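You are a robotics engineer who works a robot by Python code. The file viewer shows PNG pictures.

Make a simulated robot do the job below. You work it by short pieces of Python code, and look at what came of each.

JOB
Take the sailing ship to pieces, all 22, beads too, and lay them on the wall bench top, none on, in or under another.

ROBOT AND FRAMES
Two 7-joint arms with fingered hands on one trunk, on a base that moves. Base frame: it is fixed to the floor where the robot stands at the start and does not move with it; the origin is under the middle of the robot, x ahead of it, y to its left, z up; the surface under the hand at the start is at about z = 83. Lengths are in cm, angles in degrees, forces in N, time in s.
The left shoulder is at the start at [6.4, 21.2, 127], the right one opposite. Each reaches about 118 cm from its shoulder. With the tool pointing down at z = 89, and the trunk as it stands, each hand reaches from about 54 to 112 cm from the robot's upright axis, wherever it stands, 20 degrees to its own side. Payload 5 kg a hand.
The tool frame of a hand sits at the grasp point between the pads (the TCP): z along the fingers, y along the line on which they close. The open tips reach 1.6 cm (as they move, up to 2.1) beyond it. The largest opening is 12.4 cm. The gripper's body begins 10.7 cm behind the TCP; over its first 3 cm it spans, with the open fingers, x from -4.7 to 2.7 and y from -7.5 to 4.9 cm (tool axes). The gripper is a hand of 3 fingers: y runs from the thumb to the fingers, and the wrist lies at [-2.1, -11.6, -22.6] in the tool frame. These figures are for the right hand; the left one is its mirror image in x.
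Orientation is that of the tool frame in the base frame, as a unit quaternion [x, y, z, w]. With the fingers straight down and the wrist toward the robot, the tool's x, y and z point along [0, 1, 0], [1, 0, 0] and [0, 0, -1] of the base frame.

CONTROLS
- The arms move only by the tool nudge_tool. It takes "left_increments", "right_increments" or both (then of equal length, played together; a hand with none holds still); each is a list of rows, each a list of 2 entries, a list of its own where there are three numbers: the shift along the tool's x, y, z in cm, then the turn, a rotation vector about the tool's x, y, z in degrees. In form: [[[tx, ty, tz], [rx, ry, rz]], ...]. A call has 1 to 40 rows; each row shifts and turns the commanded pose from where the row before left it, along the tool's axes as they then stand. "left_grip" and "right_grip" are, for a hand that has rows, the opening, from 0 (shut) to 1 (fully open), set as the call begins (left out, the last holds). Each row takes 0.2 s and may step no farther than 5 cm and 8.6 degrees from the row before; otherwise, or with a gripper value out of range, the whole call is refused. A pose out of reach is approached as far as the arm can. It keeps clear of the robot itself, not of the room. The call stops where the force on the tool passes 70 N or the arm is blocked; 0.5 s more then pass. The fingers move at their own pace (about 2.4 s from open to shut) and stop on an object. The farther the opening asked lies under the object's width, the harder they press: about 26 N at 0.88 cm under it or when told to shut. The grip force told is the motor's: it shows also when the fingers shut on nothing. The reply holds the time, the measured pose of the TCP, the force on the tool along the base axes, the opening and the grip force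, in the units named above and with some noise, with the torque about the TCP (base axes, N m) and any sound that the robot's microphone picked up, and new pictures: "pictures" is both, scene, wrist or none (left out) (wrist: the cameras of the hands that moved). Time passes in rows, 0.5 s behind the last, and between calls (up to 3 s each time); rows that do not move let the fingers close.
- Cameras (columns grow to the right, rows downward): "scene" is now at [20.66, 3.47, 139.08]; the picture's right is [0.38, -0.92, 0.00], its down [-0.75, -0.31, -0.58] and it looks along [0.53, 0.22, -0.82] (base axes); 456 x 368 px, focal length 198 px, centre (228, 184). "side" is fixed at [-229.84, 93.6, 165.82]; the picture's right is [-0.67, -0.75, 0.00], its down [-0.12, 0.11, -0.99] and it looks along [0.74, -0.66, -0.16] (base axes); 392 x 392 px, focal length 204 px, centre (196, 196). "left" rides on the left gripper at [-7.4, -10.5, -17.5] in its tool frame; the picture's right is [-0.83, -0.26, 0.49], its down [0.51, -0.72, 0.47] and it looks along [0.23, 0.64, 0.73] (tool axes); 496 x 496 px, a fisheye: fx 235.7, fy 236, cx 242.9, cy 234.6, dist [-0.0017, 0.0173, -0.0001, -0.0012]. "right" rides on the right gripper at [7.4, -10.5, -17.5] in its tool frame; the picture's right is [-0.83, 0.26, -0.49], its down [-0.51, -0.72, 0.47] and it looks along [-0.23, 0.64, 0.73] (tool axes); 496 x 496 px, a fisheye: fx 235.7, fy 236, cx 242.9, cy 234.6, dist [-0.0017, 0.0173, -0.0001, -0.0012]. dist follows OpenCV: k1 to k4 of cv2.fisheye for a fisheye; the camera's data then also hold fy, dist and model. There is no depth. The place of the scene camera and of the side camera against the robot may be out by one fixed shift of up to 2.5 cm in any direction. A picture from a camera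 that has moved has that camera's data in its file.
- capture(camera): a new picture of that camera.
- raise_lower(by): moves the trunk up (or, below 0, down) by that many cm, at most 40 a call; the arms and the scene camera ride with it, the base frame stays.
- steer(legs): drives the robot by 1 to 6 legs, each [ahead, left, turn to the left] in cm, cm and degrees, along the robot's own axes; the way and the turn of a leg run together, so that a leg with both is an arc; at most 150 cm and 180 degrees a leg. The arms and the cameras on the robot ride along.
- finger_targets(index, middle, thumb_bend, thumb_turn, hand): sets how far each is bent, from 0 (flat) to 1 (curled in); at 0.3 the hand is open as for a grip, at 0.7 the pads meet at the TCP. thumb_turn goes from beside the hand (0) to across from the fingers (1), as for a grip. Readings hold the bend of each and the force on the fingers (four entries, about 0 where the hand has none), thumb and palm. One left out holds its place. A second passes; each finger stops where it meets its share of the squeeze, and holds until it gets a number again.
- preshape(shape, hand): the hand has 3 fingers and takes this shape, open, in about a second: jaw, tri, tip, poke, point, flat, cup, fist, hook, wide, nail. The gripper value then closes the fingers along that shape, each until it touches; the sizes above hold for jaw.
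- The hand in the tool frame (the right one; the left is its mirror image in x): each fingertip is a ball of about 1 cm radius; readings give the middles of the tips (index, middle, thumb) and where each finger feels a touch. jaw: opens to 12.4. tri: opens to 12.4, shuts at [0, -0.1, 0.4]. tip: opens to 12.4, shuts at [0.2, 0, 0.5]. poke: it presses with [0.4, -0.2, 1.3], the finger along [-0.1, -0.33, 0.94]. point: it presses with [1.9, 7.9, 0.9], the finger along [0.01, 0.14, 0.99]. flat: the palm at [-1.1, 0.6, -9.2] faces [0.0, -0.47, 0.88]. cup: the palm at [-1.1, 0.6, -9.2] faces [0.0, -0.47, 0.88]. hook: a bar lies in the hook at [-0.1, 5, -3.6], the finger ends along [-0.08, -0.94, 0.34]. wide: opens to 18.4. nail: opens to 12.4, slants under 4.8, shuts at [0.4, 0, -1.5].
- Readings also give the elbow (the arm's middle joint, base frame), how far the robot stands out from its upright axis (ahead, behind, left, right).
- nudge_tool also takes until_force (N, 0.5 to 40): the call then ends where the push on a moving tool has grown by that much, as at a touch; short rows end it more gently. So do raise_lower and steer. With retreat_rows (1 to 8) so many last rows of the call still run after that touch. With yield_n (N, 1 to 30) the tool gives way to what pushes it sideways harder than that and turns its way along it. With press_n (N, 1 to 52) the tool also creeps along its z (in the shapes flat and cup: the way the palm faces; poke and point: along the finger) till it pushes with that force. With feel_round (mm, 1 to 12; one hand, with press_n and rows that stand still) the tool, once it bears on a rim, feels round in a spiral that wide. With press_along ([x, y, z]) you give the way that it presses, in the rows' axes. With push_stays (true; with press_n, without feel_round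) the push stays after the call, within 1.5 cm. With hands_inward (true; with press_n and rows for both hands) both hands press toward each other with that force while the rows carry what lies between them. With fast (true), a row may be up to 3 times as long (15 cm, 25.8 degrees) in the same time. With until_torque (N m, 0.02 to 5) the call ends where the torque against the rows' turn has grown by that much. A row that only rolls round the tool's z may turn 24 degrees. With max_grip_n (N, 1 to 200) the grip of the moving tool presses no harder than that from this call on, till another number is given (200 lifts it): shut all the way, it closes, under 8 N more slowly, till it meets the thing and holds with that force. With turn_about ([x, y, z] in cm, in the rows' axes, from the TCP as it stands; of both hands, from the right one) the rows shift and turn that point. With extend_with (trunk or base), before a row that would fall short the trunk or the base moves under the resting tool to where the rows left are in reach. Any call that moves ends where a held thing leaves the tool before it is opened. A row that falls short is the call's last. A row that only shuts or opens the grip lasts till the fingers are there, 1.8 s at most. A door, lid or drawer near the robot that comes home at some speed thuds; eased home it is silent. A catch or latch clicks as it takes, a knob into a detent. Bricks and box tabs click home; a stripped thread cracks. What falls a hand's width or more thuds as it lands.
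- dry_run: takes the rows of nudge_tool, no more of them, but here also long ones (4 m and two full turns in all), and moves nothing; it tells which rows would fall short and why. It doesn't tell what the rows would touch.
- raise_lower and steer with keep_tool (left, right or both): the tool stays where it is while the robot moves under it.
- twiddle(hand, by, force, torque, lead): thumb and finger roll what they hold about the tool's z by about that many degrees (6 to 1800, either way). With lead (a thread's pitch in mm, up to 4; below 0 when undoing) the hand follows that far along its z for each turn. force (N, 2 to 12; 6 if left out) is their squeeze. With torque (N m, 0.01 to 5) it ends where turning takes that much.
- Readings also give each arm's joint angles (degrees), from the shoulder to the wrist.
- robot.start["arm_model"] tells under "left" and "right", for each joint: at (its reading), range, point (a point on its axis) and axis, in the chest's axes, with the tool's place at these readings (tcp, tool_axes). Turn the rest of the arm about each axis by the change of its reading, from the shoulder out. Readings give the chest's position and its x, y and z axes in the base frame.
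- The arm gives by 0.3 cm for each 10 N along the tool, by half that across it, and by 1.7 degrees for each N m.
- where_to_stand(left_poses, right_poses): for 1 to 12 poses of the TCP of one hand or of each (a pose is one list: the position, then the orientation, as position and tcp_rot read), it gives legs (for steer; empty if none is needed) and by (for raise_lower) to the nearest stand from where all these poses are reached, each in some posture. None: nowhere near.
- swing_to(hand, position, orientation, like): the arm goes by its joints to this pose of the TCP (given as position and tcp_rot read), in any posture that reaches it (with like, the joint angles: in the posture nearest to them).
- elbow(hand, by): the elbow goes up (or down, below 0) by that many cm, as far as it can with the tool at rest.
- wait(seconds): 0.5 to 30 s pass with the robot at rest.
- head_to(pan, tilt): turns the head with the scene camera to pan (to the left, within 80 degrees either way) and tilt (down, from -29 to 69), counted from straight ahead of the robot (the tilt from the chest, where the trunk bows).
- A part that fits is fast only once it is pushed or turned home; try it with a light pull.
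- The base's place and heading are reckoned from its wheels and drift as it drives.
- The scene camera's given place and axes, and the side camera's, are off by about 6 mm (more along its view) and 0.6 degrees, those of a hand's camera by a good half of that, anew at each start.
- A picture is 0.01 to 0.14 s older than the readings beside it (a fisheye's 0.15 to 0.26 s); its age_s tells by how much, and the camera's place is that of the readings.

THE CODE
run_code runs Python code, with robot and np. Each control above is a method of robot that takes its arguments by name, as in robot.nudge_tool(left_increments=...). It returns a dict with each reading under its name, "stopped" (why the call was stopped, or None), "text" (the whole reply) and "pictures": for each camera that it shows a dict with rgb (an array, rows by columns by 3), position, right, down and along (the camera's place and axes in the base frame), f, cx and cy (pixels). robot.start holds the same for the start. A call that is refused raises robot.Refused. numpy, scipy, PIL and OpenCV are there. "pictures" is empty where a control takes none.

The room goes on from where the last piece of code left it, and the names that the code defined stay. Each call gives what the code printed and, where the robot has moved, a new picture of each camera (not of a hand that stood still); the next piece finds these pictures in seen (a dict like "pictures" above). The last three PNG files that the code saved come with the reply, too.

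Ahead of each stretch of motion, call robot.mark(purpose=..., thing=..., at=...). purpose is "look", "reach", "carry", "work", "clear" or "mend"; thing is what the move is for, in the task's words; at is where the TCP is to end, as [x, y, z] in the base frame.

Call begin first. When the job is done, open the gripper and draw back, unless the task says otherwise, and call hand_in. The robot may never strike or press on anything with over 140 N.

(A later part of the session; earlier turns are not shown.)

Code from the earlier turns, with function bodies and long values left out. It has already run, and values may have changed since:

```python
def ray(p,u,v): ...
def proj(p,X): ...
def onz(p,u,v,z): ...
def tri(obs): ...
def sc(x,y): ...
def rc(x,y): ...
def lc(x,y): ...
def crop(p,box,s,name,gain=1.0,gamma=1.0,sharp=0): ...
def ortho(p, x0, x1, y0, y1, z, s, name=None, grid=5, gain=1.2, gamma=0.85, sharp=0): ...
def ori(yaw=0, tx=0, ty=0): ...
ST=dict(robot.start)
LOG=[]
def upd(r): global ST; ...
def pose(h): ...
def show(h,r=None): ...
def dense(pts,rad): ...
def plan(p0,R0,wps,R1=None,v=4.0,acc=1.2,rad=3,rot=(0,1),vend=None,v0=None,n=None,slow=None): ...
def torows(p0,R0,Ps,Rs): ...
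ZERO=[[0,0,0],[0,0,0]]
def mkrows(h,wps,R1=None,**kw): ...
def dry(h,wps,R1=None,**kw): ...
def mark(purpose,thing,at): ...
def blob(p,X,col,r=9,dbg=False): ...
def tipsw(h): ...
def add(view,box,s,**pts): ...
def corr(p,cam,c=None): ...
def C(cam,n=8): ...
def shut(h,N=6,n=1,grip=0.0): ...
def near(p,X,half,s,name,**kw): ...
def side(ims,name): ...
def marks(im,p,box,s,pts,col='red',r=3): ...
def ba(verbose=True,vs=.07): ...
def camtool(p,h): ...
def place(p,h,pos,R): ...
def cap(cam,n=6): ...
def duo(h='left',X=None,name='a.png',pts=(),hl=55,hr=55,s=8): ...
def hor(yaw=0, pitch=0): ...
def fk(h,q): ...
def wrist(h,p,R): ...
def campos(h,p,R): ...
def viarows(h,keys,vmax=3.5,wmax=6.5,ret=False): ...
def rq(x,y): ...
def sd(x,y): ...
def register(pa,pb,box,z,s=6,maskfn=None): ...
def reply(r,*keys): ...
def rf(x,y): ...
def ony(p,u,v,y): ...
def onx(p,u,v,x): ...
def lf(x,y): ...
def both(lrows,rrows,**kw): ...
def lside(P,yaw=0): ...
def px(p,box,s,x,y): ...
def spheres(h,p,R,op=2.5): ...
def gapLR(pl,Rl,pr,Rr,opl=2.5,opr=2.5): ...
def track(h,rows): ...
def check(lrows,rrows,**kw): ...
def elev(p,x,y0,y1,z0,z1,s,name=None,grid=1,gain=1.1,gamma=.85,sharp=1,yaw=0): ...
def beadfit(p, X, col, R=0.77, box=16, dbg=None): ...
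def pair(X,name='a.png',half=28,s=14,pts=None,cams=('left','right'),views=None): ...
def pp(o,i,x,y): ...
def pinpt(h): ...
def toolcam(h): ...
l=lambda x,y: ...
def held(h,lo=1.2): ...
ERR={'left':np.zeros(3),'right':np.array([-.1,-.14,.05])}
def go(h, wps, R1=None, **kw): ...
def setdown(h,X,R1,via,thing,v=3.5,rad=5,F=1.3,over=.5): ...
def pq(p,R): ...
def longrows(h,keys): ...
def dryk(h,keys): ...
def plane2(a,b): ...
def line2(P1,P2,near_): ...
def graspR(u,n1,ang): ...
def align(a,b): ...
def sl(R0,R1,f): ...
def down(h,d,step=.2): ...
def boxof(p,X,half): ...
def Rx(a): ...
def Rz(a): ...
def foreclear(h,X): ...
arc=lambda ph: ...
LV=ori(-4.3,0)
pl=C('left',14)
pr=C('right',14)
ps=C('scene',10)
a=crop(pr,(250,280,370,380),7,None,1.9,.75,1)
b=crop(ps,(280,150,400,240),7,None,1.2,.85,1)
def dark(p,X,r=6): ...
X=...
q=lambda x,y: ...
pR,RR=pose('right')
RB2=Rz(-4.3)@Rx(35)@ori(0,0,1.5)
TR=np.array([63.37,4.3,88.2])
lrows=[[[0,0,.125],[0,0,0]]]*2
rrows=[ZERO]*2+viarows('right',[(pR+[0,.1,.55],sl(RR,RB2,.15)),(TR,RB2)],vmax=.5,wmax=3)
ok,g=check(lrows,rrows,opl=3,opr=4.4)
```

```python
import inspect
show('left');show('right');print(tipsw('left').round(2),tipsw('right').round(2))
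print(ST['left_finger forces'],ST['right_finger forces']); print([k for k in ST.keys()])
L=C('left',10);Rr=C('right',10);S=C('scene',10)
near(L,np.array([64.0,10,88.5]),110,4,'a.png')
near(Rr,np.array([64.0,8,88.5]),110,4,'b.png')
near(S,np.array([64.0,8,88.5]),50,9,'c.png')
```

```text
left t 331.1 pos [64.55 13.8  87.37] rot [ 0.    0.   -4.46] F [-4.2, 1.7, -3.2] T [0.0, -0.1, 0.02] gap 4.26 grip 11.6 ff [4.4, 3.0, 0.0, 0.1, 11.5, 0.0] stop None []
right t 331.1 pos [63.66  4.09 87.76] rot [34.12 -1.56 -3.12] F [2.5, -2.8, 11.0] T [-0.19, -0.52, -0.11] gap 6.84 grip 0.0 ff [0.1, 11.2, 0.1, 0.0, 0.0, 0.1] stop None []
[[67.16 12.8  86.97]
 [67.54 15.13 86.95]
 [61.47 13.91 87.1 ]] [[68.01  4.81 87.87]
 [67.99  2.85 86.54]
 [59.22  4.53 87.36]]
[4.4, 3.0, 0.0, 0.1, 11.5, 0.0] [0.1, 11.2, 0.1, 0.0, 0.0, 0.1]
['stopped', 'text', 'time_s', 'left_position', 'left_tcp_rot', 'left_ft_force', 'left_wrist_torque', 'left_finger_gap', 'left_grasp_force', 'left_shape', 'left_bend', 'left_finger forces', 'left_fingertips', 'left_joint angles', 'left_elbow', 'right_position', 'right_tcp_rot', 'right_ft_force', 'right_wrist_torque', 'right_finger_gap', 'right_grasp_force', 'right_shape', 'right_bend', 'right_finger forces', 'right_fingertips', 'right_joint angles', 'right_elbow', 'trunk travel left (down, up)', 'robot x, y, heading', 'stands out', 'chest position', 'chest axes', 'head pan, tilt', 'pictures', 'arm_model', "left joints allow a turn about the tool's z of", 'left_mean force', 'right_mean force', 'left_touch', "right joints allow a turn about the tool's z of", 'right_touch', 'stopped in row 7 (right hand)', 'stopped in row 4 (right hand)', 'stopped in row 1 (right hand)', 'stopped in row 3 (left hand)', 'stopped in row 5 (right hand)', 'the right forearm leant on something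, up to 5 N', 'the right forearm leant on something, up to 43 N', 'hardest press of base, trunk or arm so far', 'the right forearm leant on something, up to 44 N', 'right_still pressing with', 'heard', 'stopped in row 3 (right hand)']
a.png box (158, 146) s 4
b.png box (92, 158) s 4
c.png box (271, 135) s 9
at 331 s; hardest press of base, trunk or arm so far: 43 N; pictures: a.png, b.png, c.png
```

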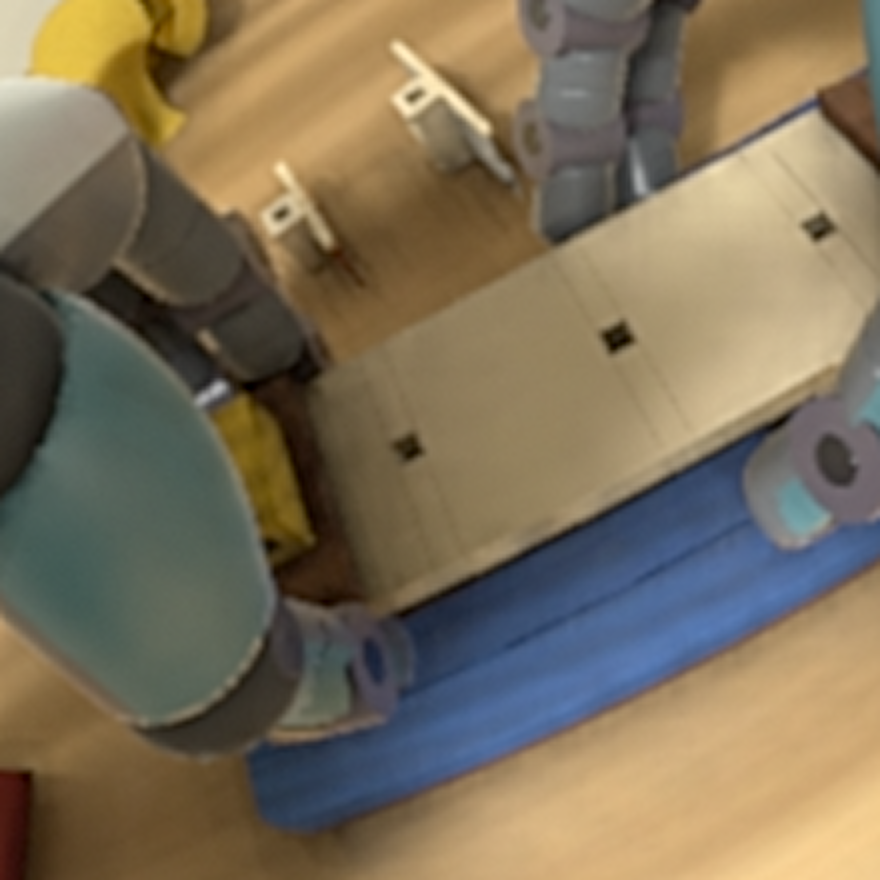

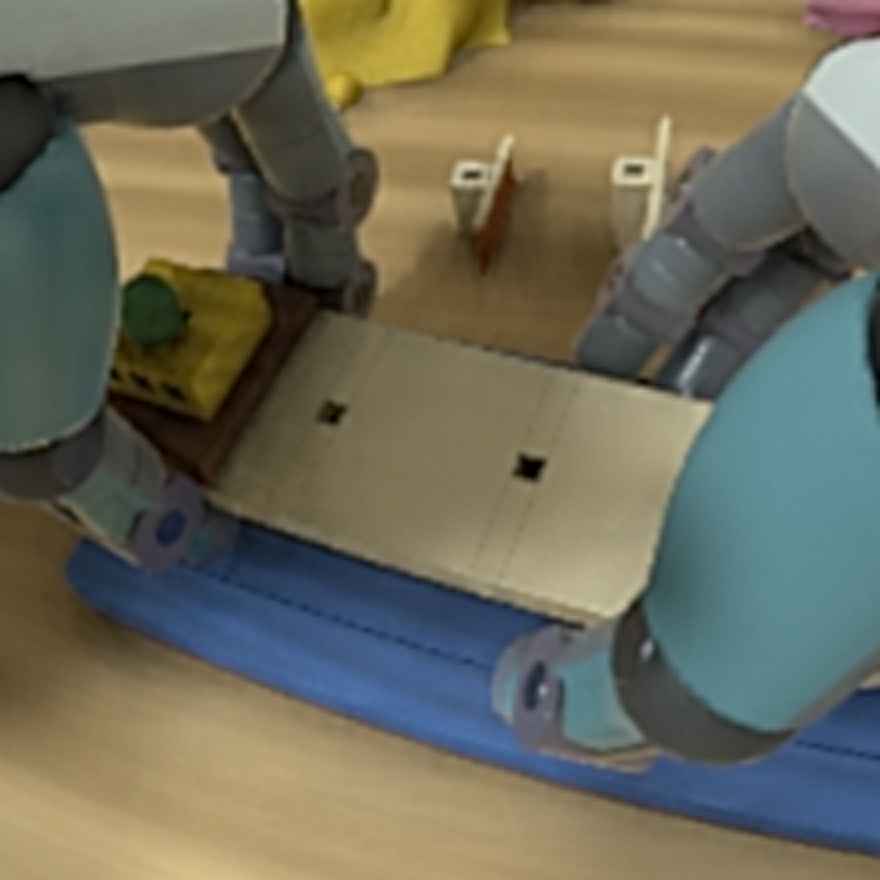

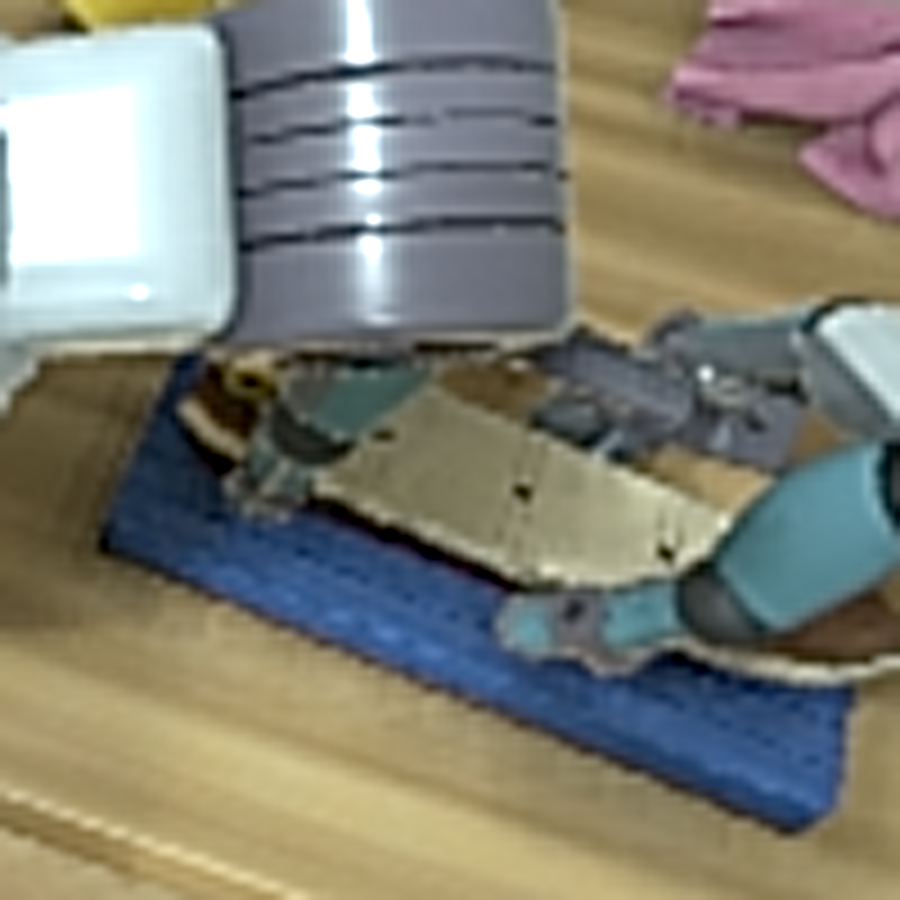

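```python
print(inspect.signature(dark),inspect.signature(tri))
def px(p,box,s,x,y): return (p,(box[0]+x/s-.5,box[1]+y/s-.5))
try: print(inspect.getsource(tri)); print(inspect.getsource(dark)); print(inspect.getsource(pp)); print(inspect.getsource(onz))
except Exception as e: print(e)
```

```text
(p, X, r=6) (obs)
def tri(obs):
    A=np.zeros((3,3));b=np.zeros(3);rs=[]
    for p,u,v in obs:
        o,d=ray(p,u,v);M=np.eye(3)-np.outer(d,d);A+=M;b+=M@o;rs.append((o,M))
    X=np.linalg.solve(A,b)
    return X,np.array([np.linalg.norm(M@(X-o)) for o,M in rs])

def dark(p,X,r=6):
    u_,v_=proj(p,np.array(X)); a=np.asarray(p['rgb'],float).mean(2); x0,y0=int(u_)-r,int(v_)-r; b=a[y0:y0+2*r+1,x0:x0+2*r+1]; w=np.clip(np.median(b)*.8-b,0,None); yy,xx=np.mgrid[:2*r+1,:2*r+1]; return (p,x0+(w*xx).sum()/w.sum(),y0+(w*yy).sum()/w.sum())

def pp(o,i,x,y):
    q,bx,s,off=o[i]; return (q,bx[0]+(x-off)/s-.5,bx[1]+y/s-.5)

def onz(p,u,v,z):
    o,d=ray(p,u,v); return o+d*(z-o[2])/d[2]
at 331 s; hardest press of base, trunk or arm so far: 43 N; pictures: none, as the robot has not moved
```

```python
OL=lambda x,y:(L,158+x/4-.5,146+y/4-.5); OR=lambda x,y:(Rr,92+x/4-.5,158+y/4-.5)
h1=tri([OL(408,446),OR(332,412)]);h2=tri([OL(617,337),OR(530,467)]);print(h1,h2)
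print('third',onz(*OL(819,228),88.1))
for nm,o,z in [('L far edge',OL(545,252),h2[0][2]),('L near edge',OL(690,462),h2[0][2]),('R far',OR(560,362),h2[0][2]),('R near',OR(490,578),h2[0][2]),('Lfar2',OL(700,180),88.3),('Lnear2',OL(800,385),88.3)]: print(nm,onz(*o,z).round(2))
print('bead',[onz(*OR(152,310),z).round(2) for z in (91.8,92.2,92.6)])
near(Rr,np.array([64.3,14.5,91]),35,13,'b.png')
```

```text
(array([63.87, 10.56, 89.33]), array([0.02, 0.02])) (array([63.72,  5.81, 88.64]), array([0., 0.]))
third [63.39  0.86 88.1 ]
L far edge [66.65  5.95 88.64]
L near edge [60.51  6.08 88.64]
R far [66.77  5.87 88.64]
R near [60.89  5.94 88.64]
Lfar2 [66.09  2.11 88.3 ]
Lnear2 [60.66  3.45 88.3 ]
bead [array([64.09, 14.77, 91.8 ]), array([63.78, 14.38, 92.2 ]), array([63.48, 14.  , 92.6 ])]
b.png box (100, 204) s 13
at 331 s; hardest press of base, trunk or arm so far: 43 N; pictures: b.png
```

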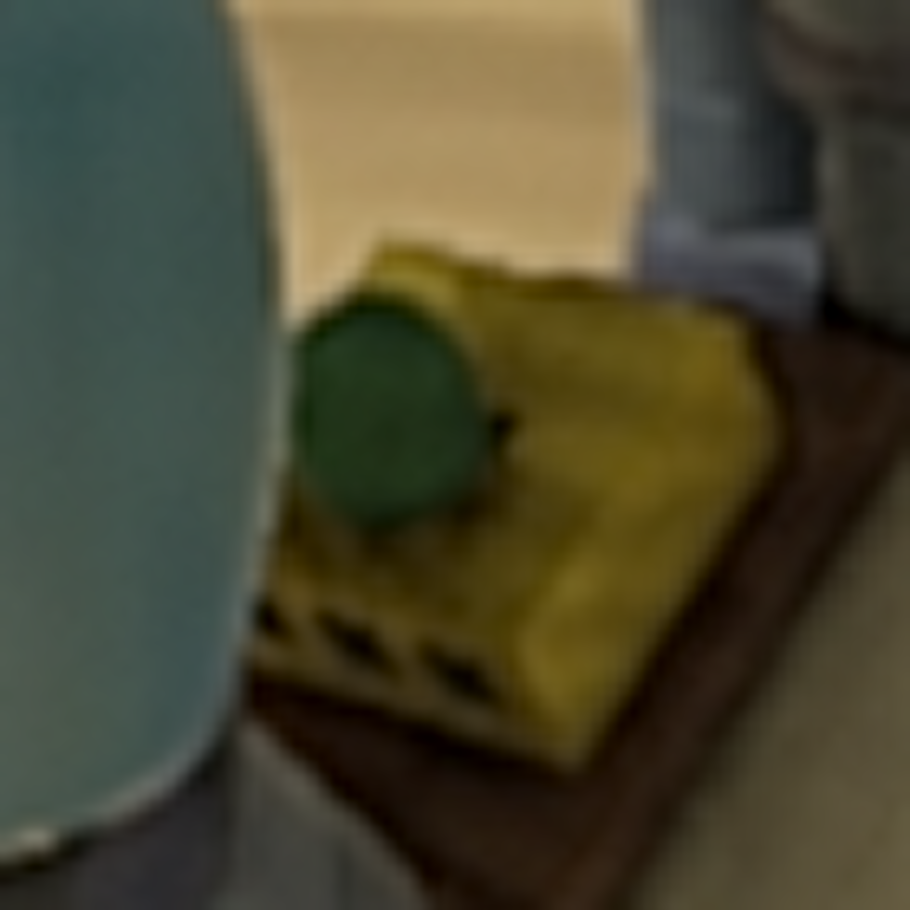

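```python
mark('reach','deck',[63.6,4.1,88.25])
p,R=pose('right')
rows=[[(R.T@np.array([0,0,.22])).tolist(),(R.T@np.array([0,.3,0])).tolist()]]*3+[ZERO]*2
r=upd(robot.nudge_tool(right_increments=rows)); show('right',r); show('left',r); print(tipsw('right').round(2))
```

```text
right t 332.1 pos [63.6   4.24 88.15] rot [34.45  0.25 -3.54] F [1.3, 0.6, 3.1] T [-0.04, -0.17, 0.04] gap 6.72 grip 0.0 ff [0.0, 3.5, 0.1, 0.0, 0.1, 0.0] stop None []
left t 332.1 pos [64.55 13.77 87.47] rot [-0.16  0.   -4.46] F [-1.7, -0.1, -2.2] T [-0.04, -0.1, -0.02] gap 4.26 grip 12.1 ff [4.6, 4.0, 0.0, 0.0, 10.7, 0.1] stop None []
[[67.95  4.97 88.13]
 [67.75  3.01 86.62]
 [59.1   4.74 87.89]]
at 332 s; hardest press of base, trunk or arm so far: 43 N; pictures: scene, right, side
```

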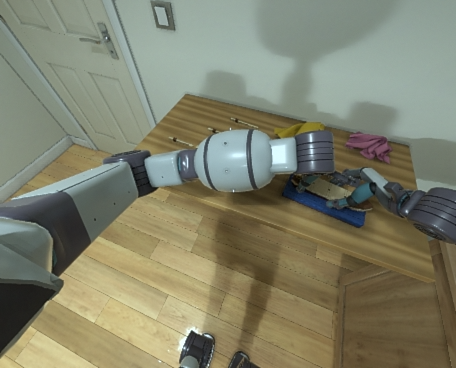

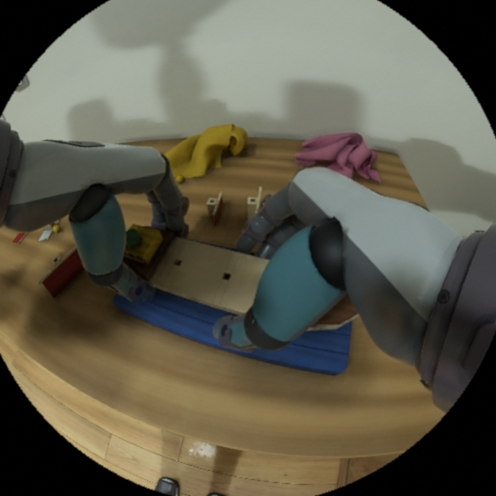

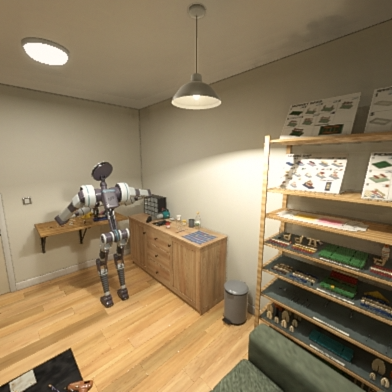

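```python
p,R=pose('right')
rows=[[(R.T@np.array([0.03,0,.14])).tolist(),[0,0,0]]]*2+[ZERO]*1
r=upd(robot.nudge_tool(right_increments=rows)); show('right',r); show('left',r); print(tipsw('right').round(2)); print(ST['right_touch'])
```

```text
right t 333.0 pos [63.57  4.26 88.15] rot [34.63  0.74 -3.62] F [0.7, -0.1, -0.7] T [0.0, 0.02, -0.03] gap 6.74 grip 0.1 ff [0.0, 0.0, 0.1, 0.1, 0.1, 0.0] stop None []
left t 333.0 pos [64.54 13.75 87.46] rot [-0.16  0.   -4.46] F [-0.5, 1.0, -2.3] T [0.0, -0.09, -0.03] gap 4.26 grip 12.3 ff [4.7, 4.1, 0.0, 0.0, 10.3, 0.1] stop None []
[[67.92  5.   88.1 ]
 [67.83  2.91 86.74]
 [59.07  4.75 87.93]]
[None, [-2.19, 4.08, 1.7], None]
at 333 s; hardest press of base, trunk or arm so far: 43 N; pictures: scene, side
```

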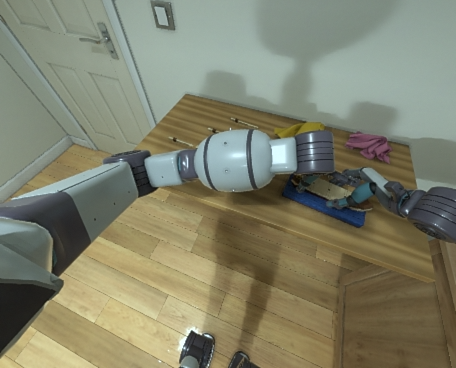

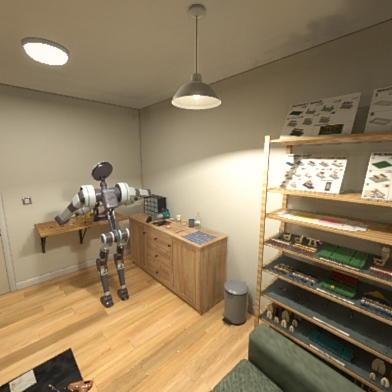

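```python
mark('work','deck',pose('right')[0])
r=shut('right',7.5,n=4); show('left',r); print(ST['right_touch'])
Rr=C('right',8); near(Rr,np.array([64.0,8,88.5]),110,4,'b.png')
L=C('left',8); near(L,np.array([64.0,10,88.5]),110,4,'a.png')
print(tri([dark(L,h1[0]),dark(Rr,h1[0])]),tri([dark(L,h2[0]),dark(Rr,h2[0])]))
```

```text
right t 334.6 pos [63.53  4.29 88.09] rot [34.4   0.82 -3.62] F [1.9, 0.0, 0.1] T [0.01, 0.0, 0.04] gap 5.03 grip 7.7 ff [4.7, 3.3, 0.0, 0.0, 6.4, 0.0] stop None []
  tips [[67.35, 5.11, 88.06], [66.63, 3.23, 86.69], [59.87, 4.63, 87.95]]
left t 334.6 pos [64.54 13.76 87.44] rot [-0.16  0.   -4.46] F [-1.2, 1.6, -1.1] T [-0.01, -0.12, -0.03] gap 4.22 grip 12.4 ff [4.4, 4.1, 0.0, 0.1, 10.5, 0.0] stop None []
[[0.95, 2.97, 0.45], [-1.38, 2.53, 0.45], [0.04, -2.76, 0.3]]
b.png box (95, 160) s 4
a.png box (158, 146) s 4
(array([64.03, 10.57, 89.13]), array([0.01, 0.01])) (array([63.62,  5.77, 88.73]), array([0.01, 0.01]))
at 335 s; hardest press of base, trunk or arm so far: 43 N; pictures: scene, right, side, b.png, a.png
```

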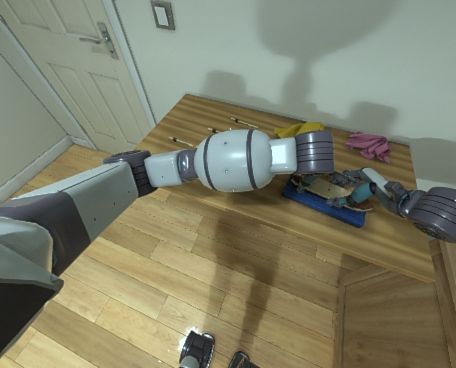

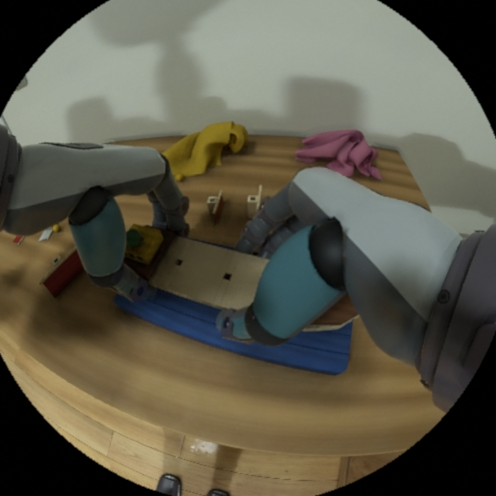

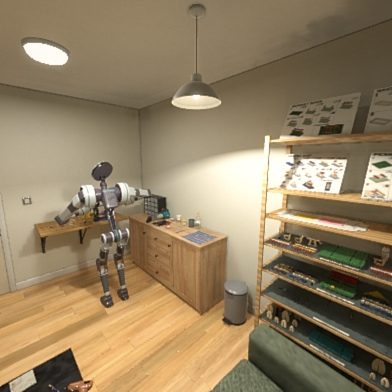

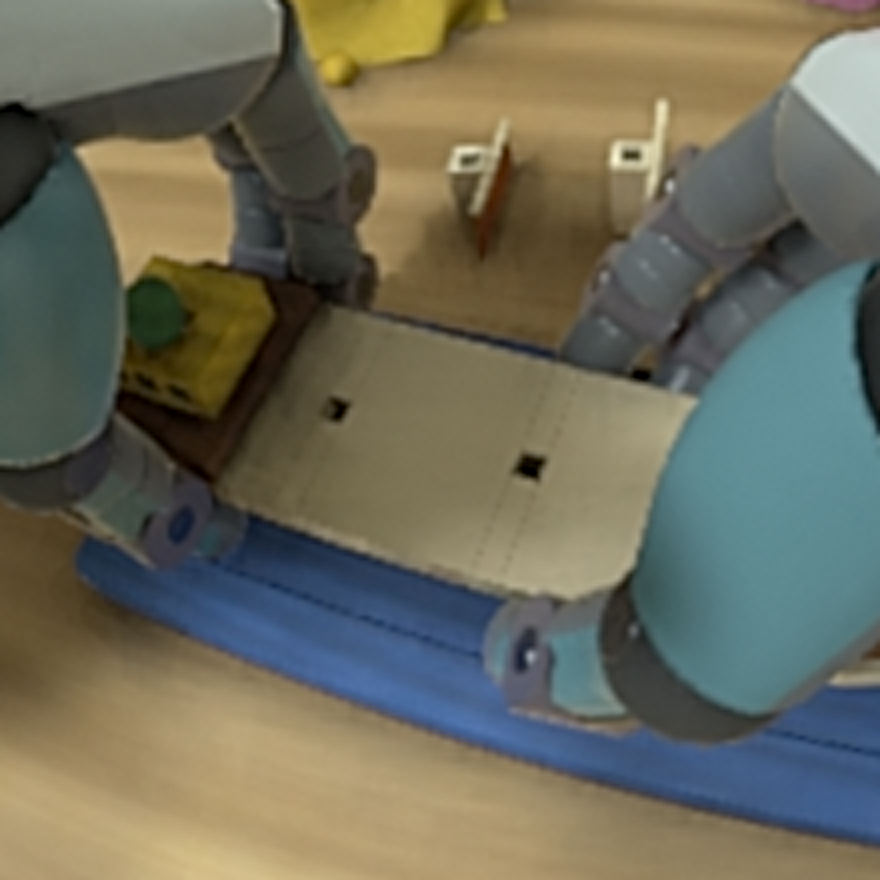

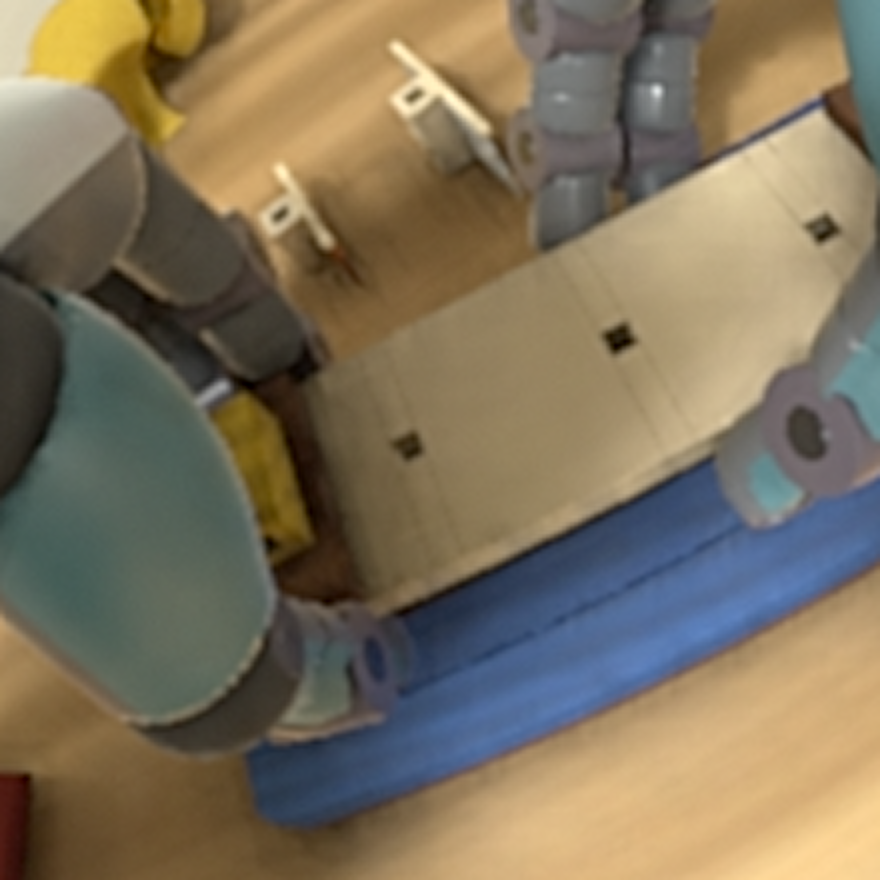

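```python
r=shut('right',12,n=2)
mark('clear','deck',pose('left')[0])
r=upd(robot.nudge_tool(left_increments=[ZERO]*2,left_grip=0.59)); show('left',r); show('right',r); print(tipsw('left').round(2))
Rr=C('right',8); near(Rr,np.array([64.0,8,88.5]),110,4,'b.png')
L=C('left',8); near(L,np.array([64.0,10,88.5]),110,4,'a.png')
print(tri([dark(L,h1[0]),dark(Rr,h1[0])]),tri([dark(L,h2[0]),dark(Rr,h2[0])]))
```

```text
right t 335.2 pos [63.55  4.29 88.09] rot [34.4   0.82 -3.79] F [1.5, 0.5, -0.2] T [-0.03, -0.02, -0.08] gap 4.93 grip 12.0 ff [7.2, 4.7, 0.1, 0.1, 10.3, 0.0] stop None []
  tips [[67.28, 5.09, 88.04], [66.65, 3.22, 86.69], [60.04, 4.73, 87.92]]
left t 337.6 pos [64.45 13.7  87.41] rot [-0.08  0.24 -4.3 ] F [-0.2, -0.4, 0.5] T [-0.03, 0.0, 0.0] gap 6.99 grip 0.1 ff [0.0, 0.1, 0.0, 0.0, 0.0, 0.0] stop None []
right t 337.6 pos [63.55  4.28 88.08] rot [34.57  0.66 -3.7 ] F [1.9, -0.5, -0.8] T [0.02, -0.06, 0.02] gap 4.94 grip 11.7 ff [7.2, 5.0, 0.0, 0.1, 10.4, 0.0] stop None []
[[68.86 12.5  86.92]
 [69.13 14.77 86.88]
 [59.63 13.97 87.1 ]]
b.png box (95, 160) s 4
a.png box (157, 146) s 4
(array([63.98, 10.57, 89.09]), array([0.05, 0.05])) (array([63.56,  5.75, 88.73]), array([0.05, 0.05]))
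at 338 s; hardest press of base, trunk or arm so far: 43 N; pictures: scene, left, side, b.png, a.png
```

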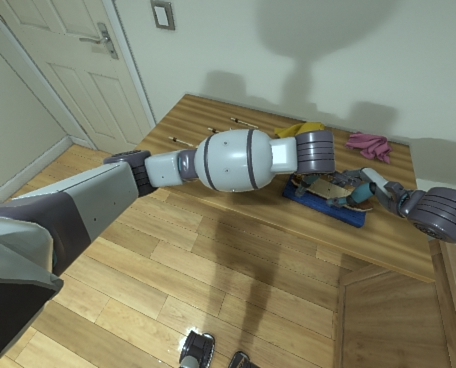

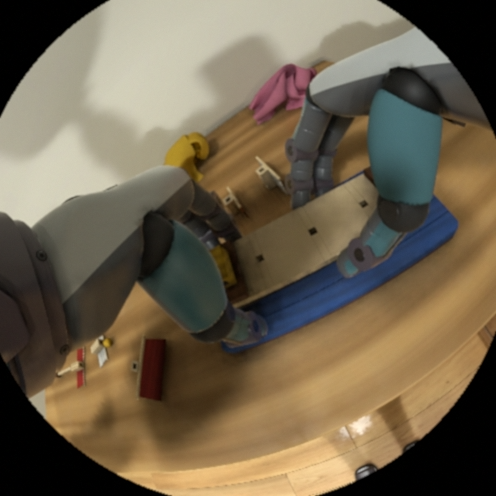

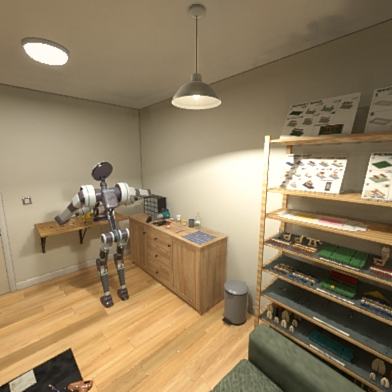

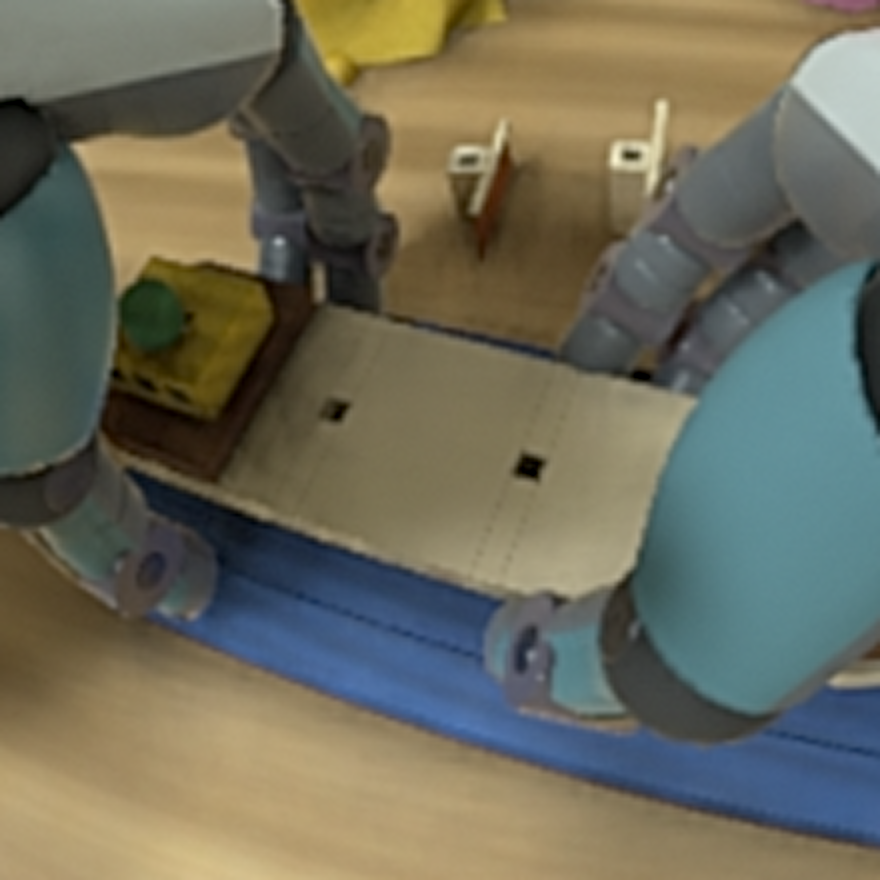

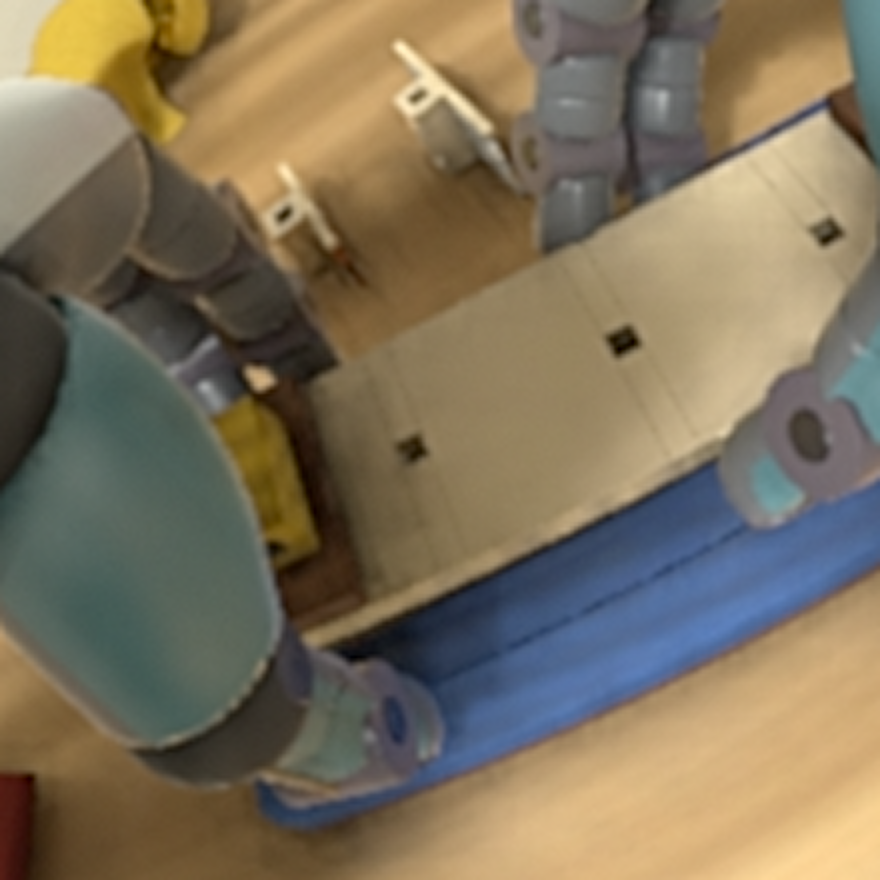

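```python
ERR['left']=np.zeros(3)
p,R=pose('left')
wps=[p+[0,0,3.5],np.array([64.05,14.6,95.2])]
rows=mkrows('left',wps,LV,v=1.6,acc=.6,rad=2)
ok,g=check(rows,[ZERO])
print(len(rows),ok,g)
if ok and g>=-0.5:
    mark('reach','stern green bead',wps[-1])
    r=upd(robot.nudge_tool(left_increments=rows+[ZERO],until_force=6)); show('left',r); show('right',r)
    r=upd(robot.preshape(shape='tri',hand='left')); show('left',r); print(tipsw('left').round(2))
    O=pair([64.05,14.6,92.1],'a.png',half=36,s=12)
```

```text
gaps [0. 0. 0. 1. 2. 3. 3.]
every row is in reach
7 True 0.11414900685566032
left t 341.1 pos [64.03 14.79 95.26] rot [ 0.16 -0.32 -4.3 ] F [-0.2, 0.0, -0.1] T [-0.03, -0.03, -0.04] gap 6.99 grip 0.0 ff [0.1, 0.0, 0.0, 0.0, 0.0, 0.1] stop None []
right t 341.1 pos [63.55  4.28 88.07] rot [34.55  0.66 -3.78] F [1.7, 0.7, -0.3] T [0.01, -0.03, -0.01] gap 4.89 grip 11.8 ff [7.4, 5.0, 0.1, 0.0, 10.5, 0.0] stop None []
left t 342.0 pos [64.09 14.7  95.12] rot [ 0.16 -0.32 -4.46] F [0.2, -0.5, -0.2] T [0.01, 0.0, 0.02] gap 12.33 grip 0.1 ff [0.1, 0.1, 0.0, 0.0, 0.0, 0.1] stop None []
[[71.01 12.95 94.79]
 [71.24 15.44 94.69]
 [56.94 15.06 94.94]]
left mark at 449 444
right mark at 1305 444
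at 342 s; hardest press of base, trunk or arm so far: 43 N; pictures: scene, left, side, a.png
```

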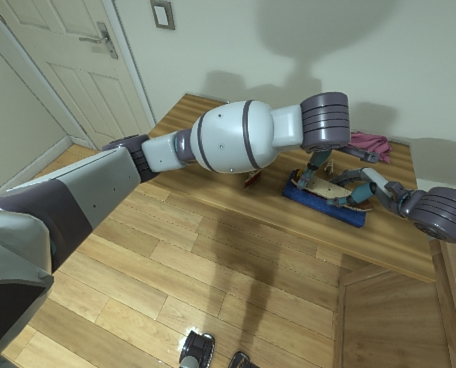

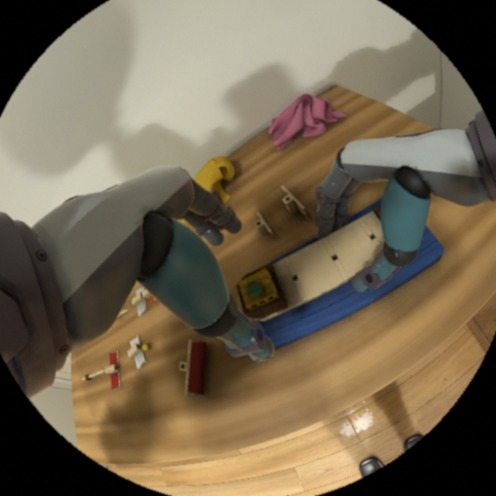

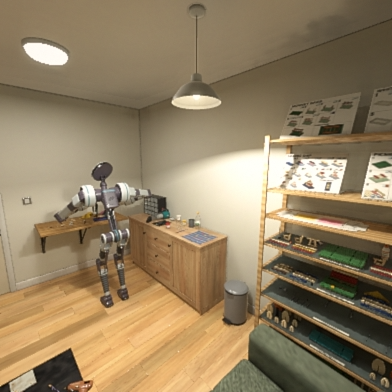

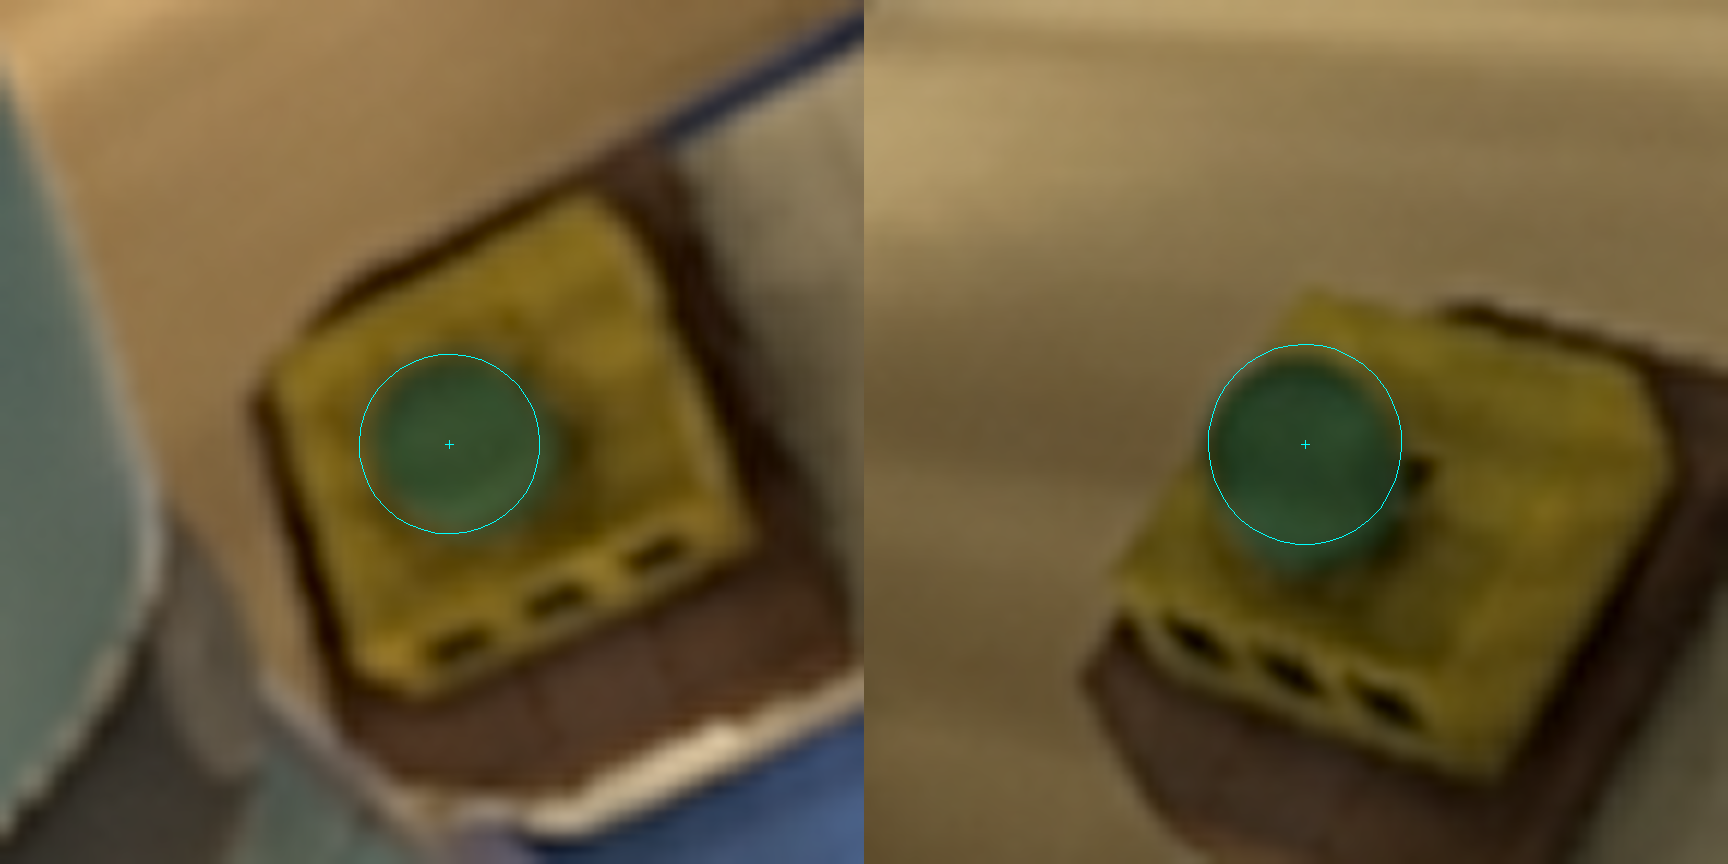

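```python
B=tri([pp(O,0,468,443),pp(O,1,1308,466)]);print(B)
print('far-stern corner',tri([pp(O,0,272,370),pp(O,1,1310,288)]))
print('near-stern',tri([pp(O,0,355,660),pp(O,1,1112,580)]))
print('far-bow',tri([pp(O,0,590,195),pp(O,1,1640,372)]))
print('near-bow bottom',tri([pp(O,0,755,545),pp(O,1,1497,780)]))
L=C('left',8);Rr=C('right',8);print(tri([dark(L,h1[0]),dark(Rr,h1[0])]),tri([dark(L,h2[0]),dark(Rr,h2[0])]))
# earlier tri picks
for i,l in enumerate(LOG):
    for h in ('left','right'):
        if l.get(h+'_shape')=='tri' and (i==0 or LOG[i-1].get(h+'_finger_gap')!=l.get(h+'_finger_gap')): print(i,h,l['time_s'],l[h+'_position'],l[h+'_finger_gap'],l[h+'_grasp_force'],l[h+'_fingertips'],l[h+'_finger forces'])
```

```text
(array([63.89, 14.44, 92.13]), array([0.05, 0.05]))
far-stern corner (array([66.08, 16.09, 91.47]), array([0.02, 0.02]))
near-stern (array([63.05, 16.42, 91.34]), array([0.06, 0.06]))
far-bow (array([65.97, 12.76, 91.13]), array([0.03, 0.03]))
near-bow bottom (array([62.76, 13.1 , 89.85]), array([0.01, 0.01]))
(array([64.18, 10.77, 88.85]), array([0.01, 0.01])) (array([63.7 ,  5.8 , 88.56]), array([0.01, 0.01]))
29 right 58.5 [62.05, 6.6, 102.66] 11.89 0.1 [[1.1, 7.03, 0.49], [-1.31, 6.81, 0.48], [-0.02, -7.13, 0.34]] [0.0, 0.0, 0.0, 0.0, 0.1, 0.0]
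30 right 60.9 [62.05, 6.6, 102.66] 2.63 0.1 [[1.19, 2.08, 0.59], [-1.26, 2.23, 0.41], [0.01, -2.35, 0.31]] [0.1, 0.0, 0.0, 0.0, 0.1, 0.1]
31 right 62.3 [62.35, 6.41, 100.42] 2.5 0.1 [[1.22, 2.14, 0.48], [-1.17, 2.32, 0.42], [0.01, -2.35, 0.31]] [0.0, 0.0, 0.1, 0.0, 2.0, 0.0]
32 right 64.3 [62.59, 6.57, 100.33] 0.03 4.8 [[1.21, 0.55, 0.5], [-1.23, 0.63, 0.46], [0.04, -1.4, 0.37]] [1.3, 1.8, 0.1, 0.0, 2.4, 0.0]
34 right 69.5 [62.13, 6.31, 100.17] 1.99 0.0 [[1.23, 1.87, 0.48], [-1.26, 1.95, 0.5], [-0.01, -2.02, 0.4]] [0.1, 0.1, 0.1, 0.0, 0.1, 0.1]
35 right 71.8 [62.16, 6.37, 100.22] 0.01 12.7 [[1.36, 0.82, 0.45], [-1.32, -0.04, 0.25], [0.21, -0.22, 0.08]] [0.5, 0.0, 0.0, 0.1, 3.4, 0.1]
36 right 82.3 [62.47, 5.44, 103.49] 2.45 0.1 [[1.32, 2.17, 0.47], [-1.28, 2.2, 0.54], [0.02, -2.26, 0.41]] [0.0, 0.0, 0.0, 0.0, 0.0, 0.1]
149 left 342.0 [64.09, 14.7, 95.12] 12.33 0.1 [[-1.21, 7.03, 0.37], [1.29, 7.07, 0.47], [-0.2, -7.16, 0.14]] [0.1, 0.1, 0.0, 0.0, 0.0, 0.1]
at 342 s; hardest press of base, trunk or arm so far: 43 N; pictures: none, as the robot has not moved
```

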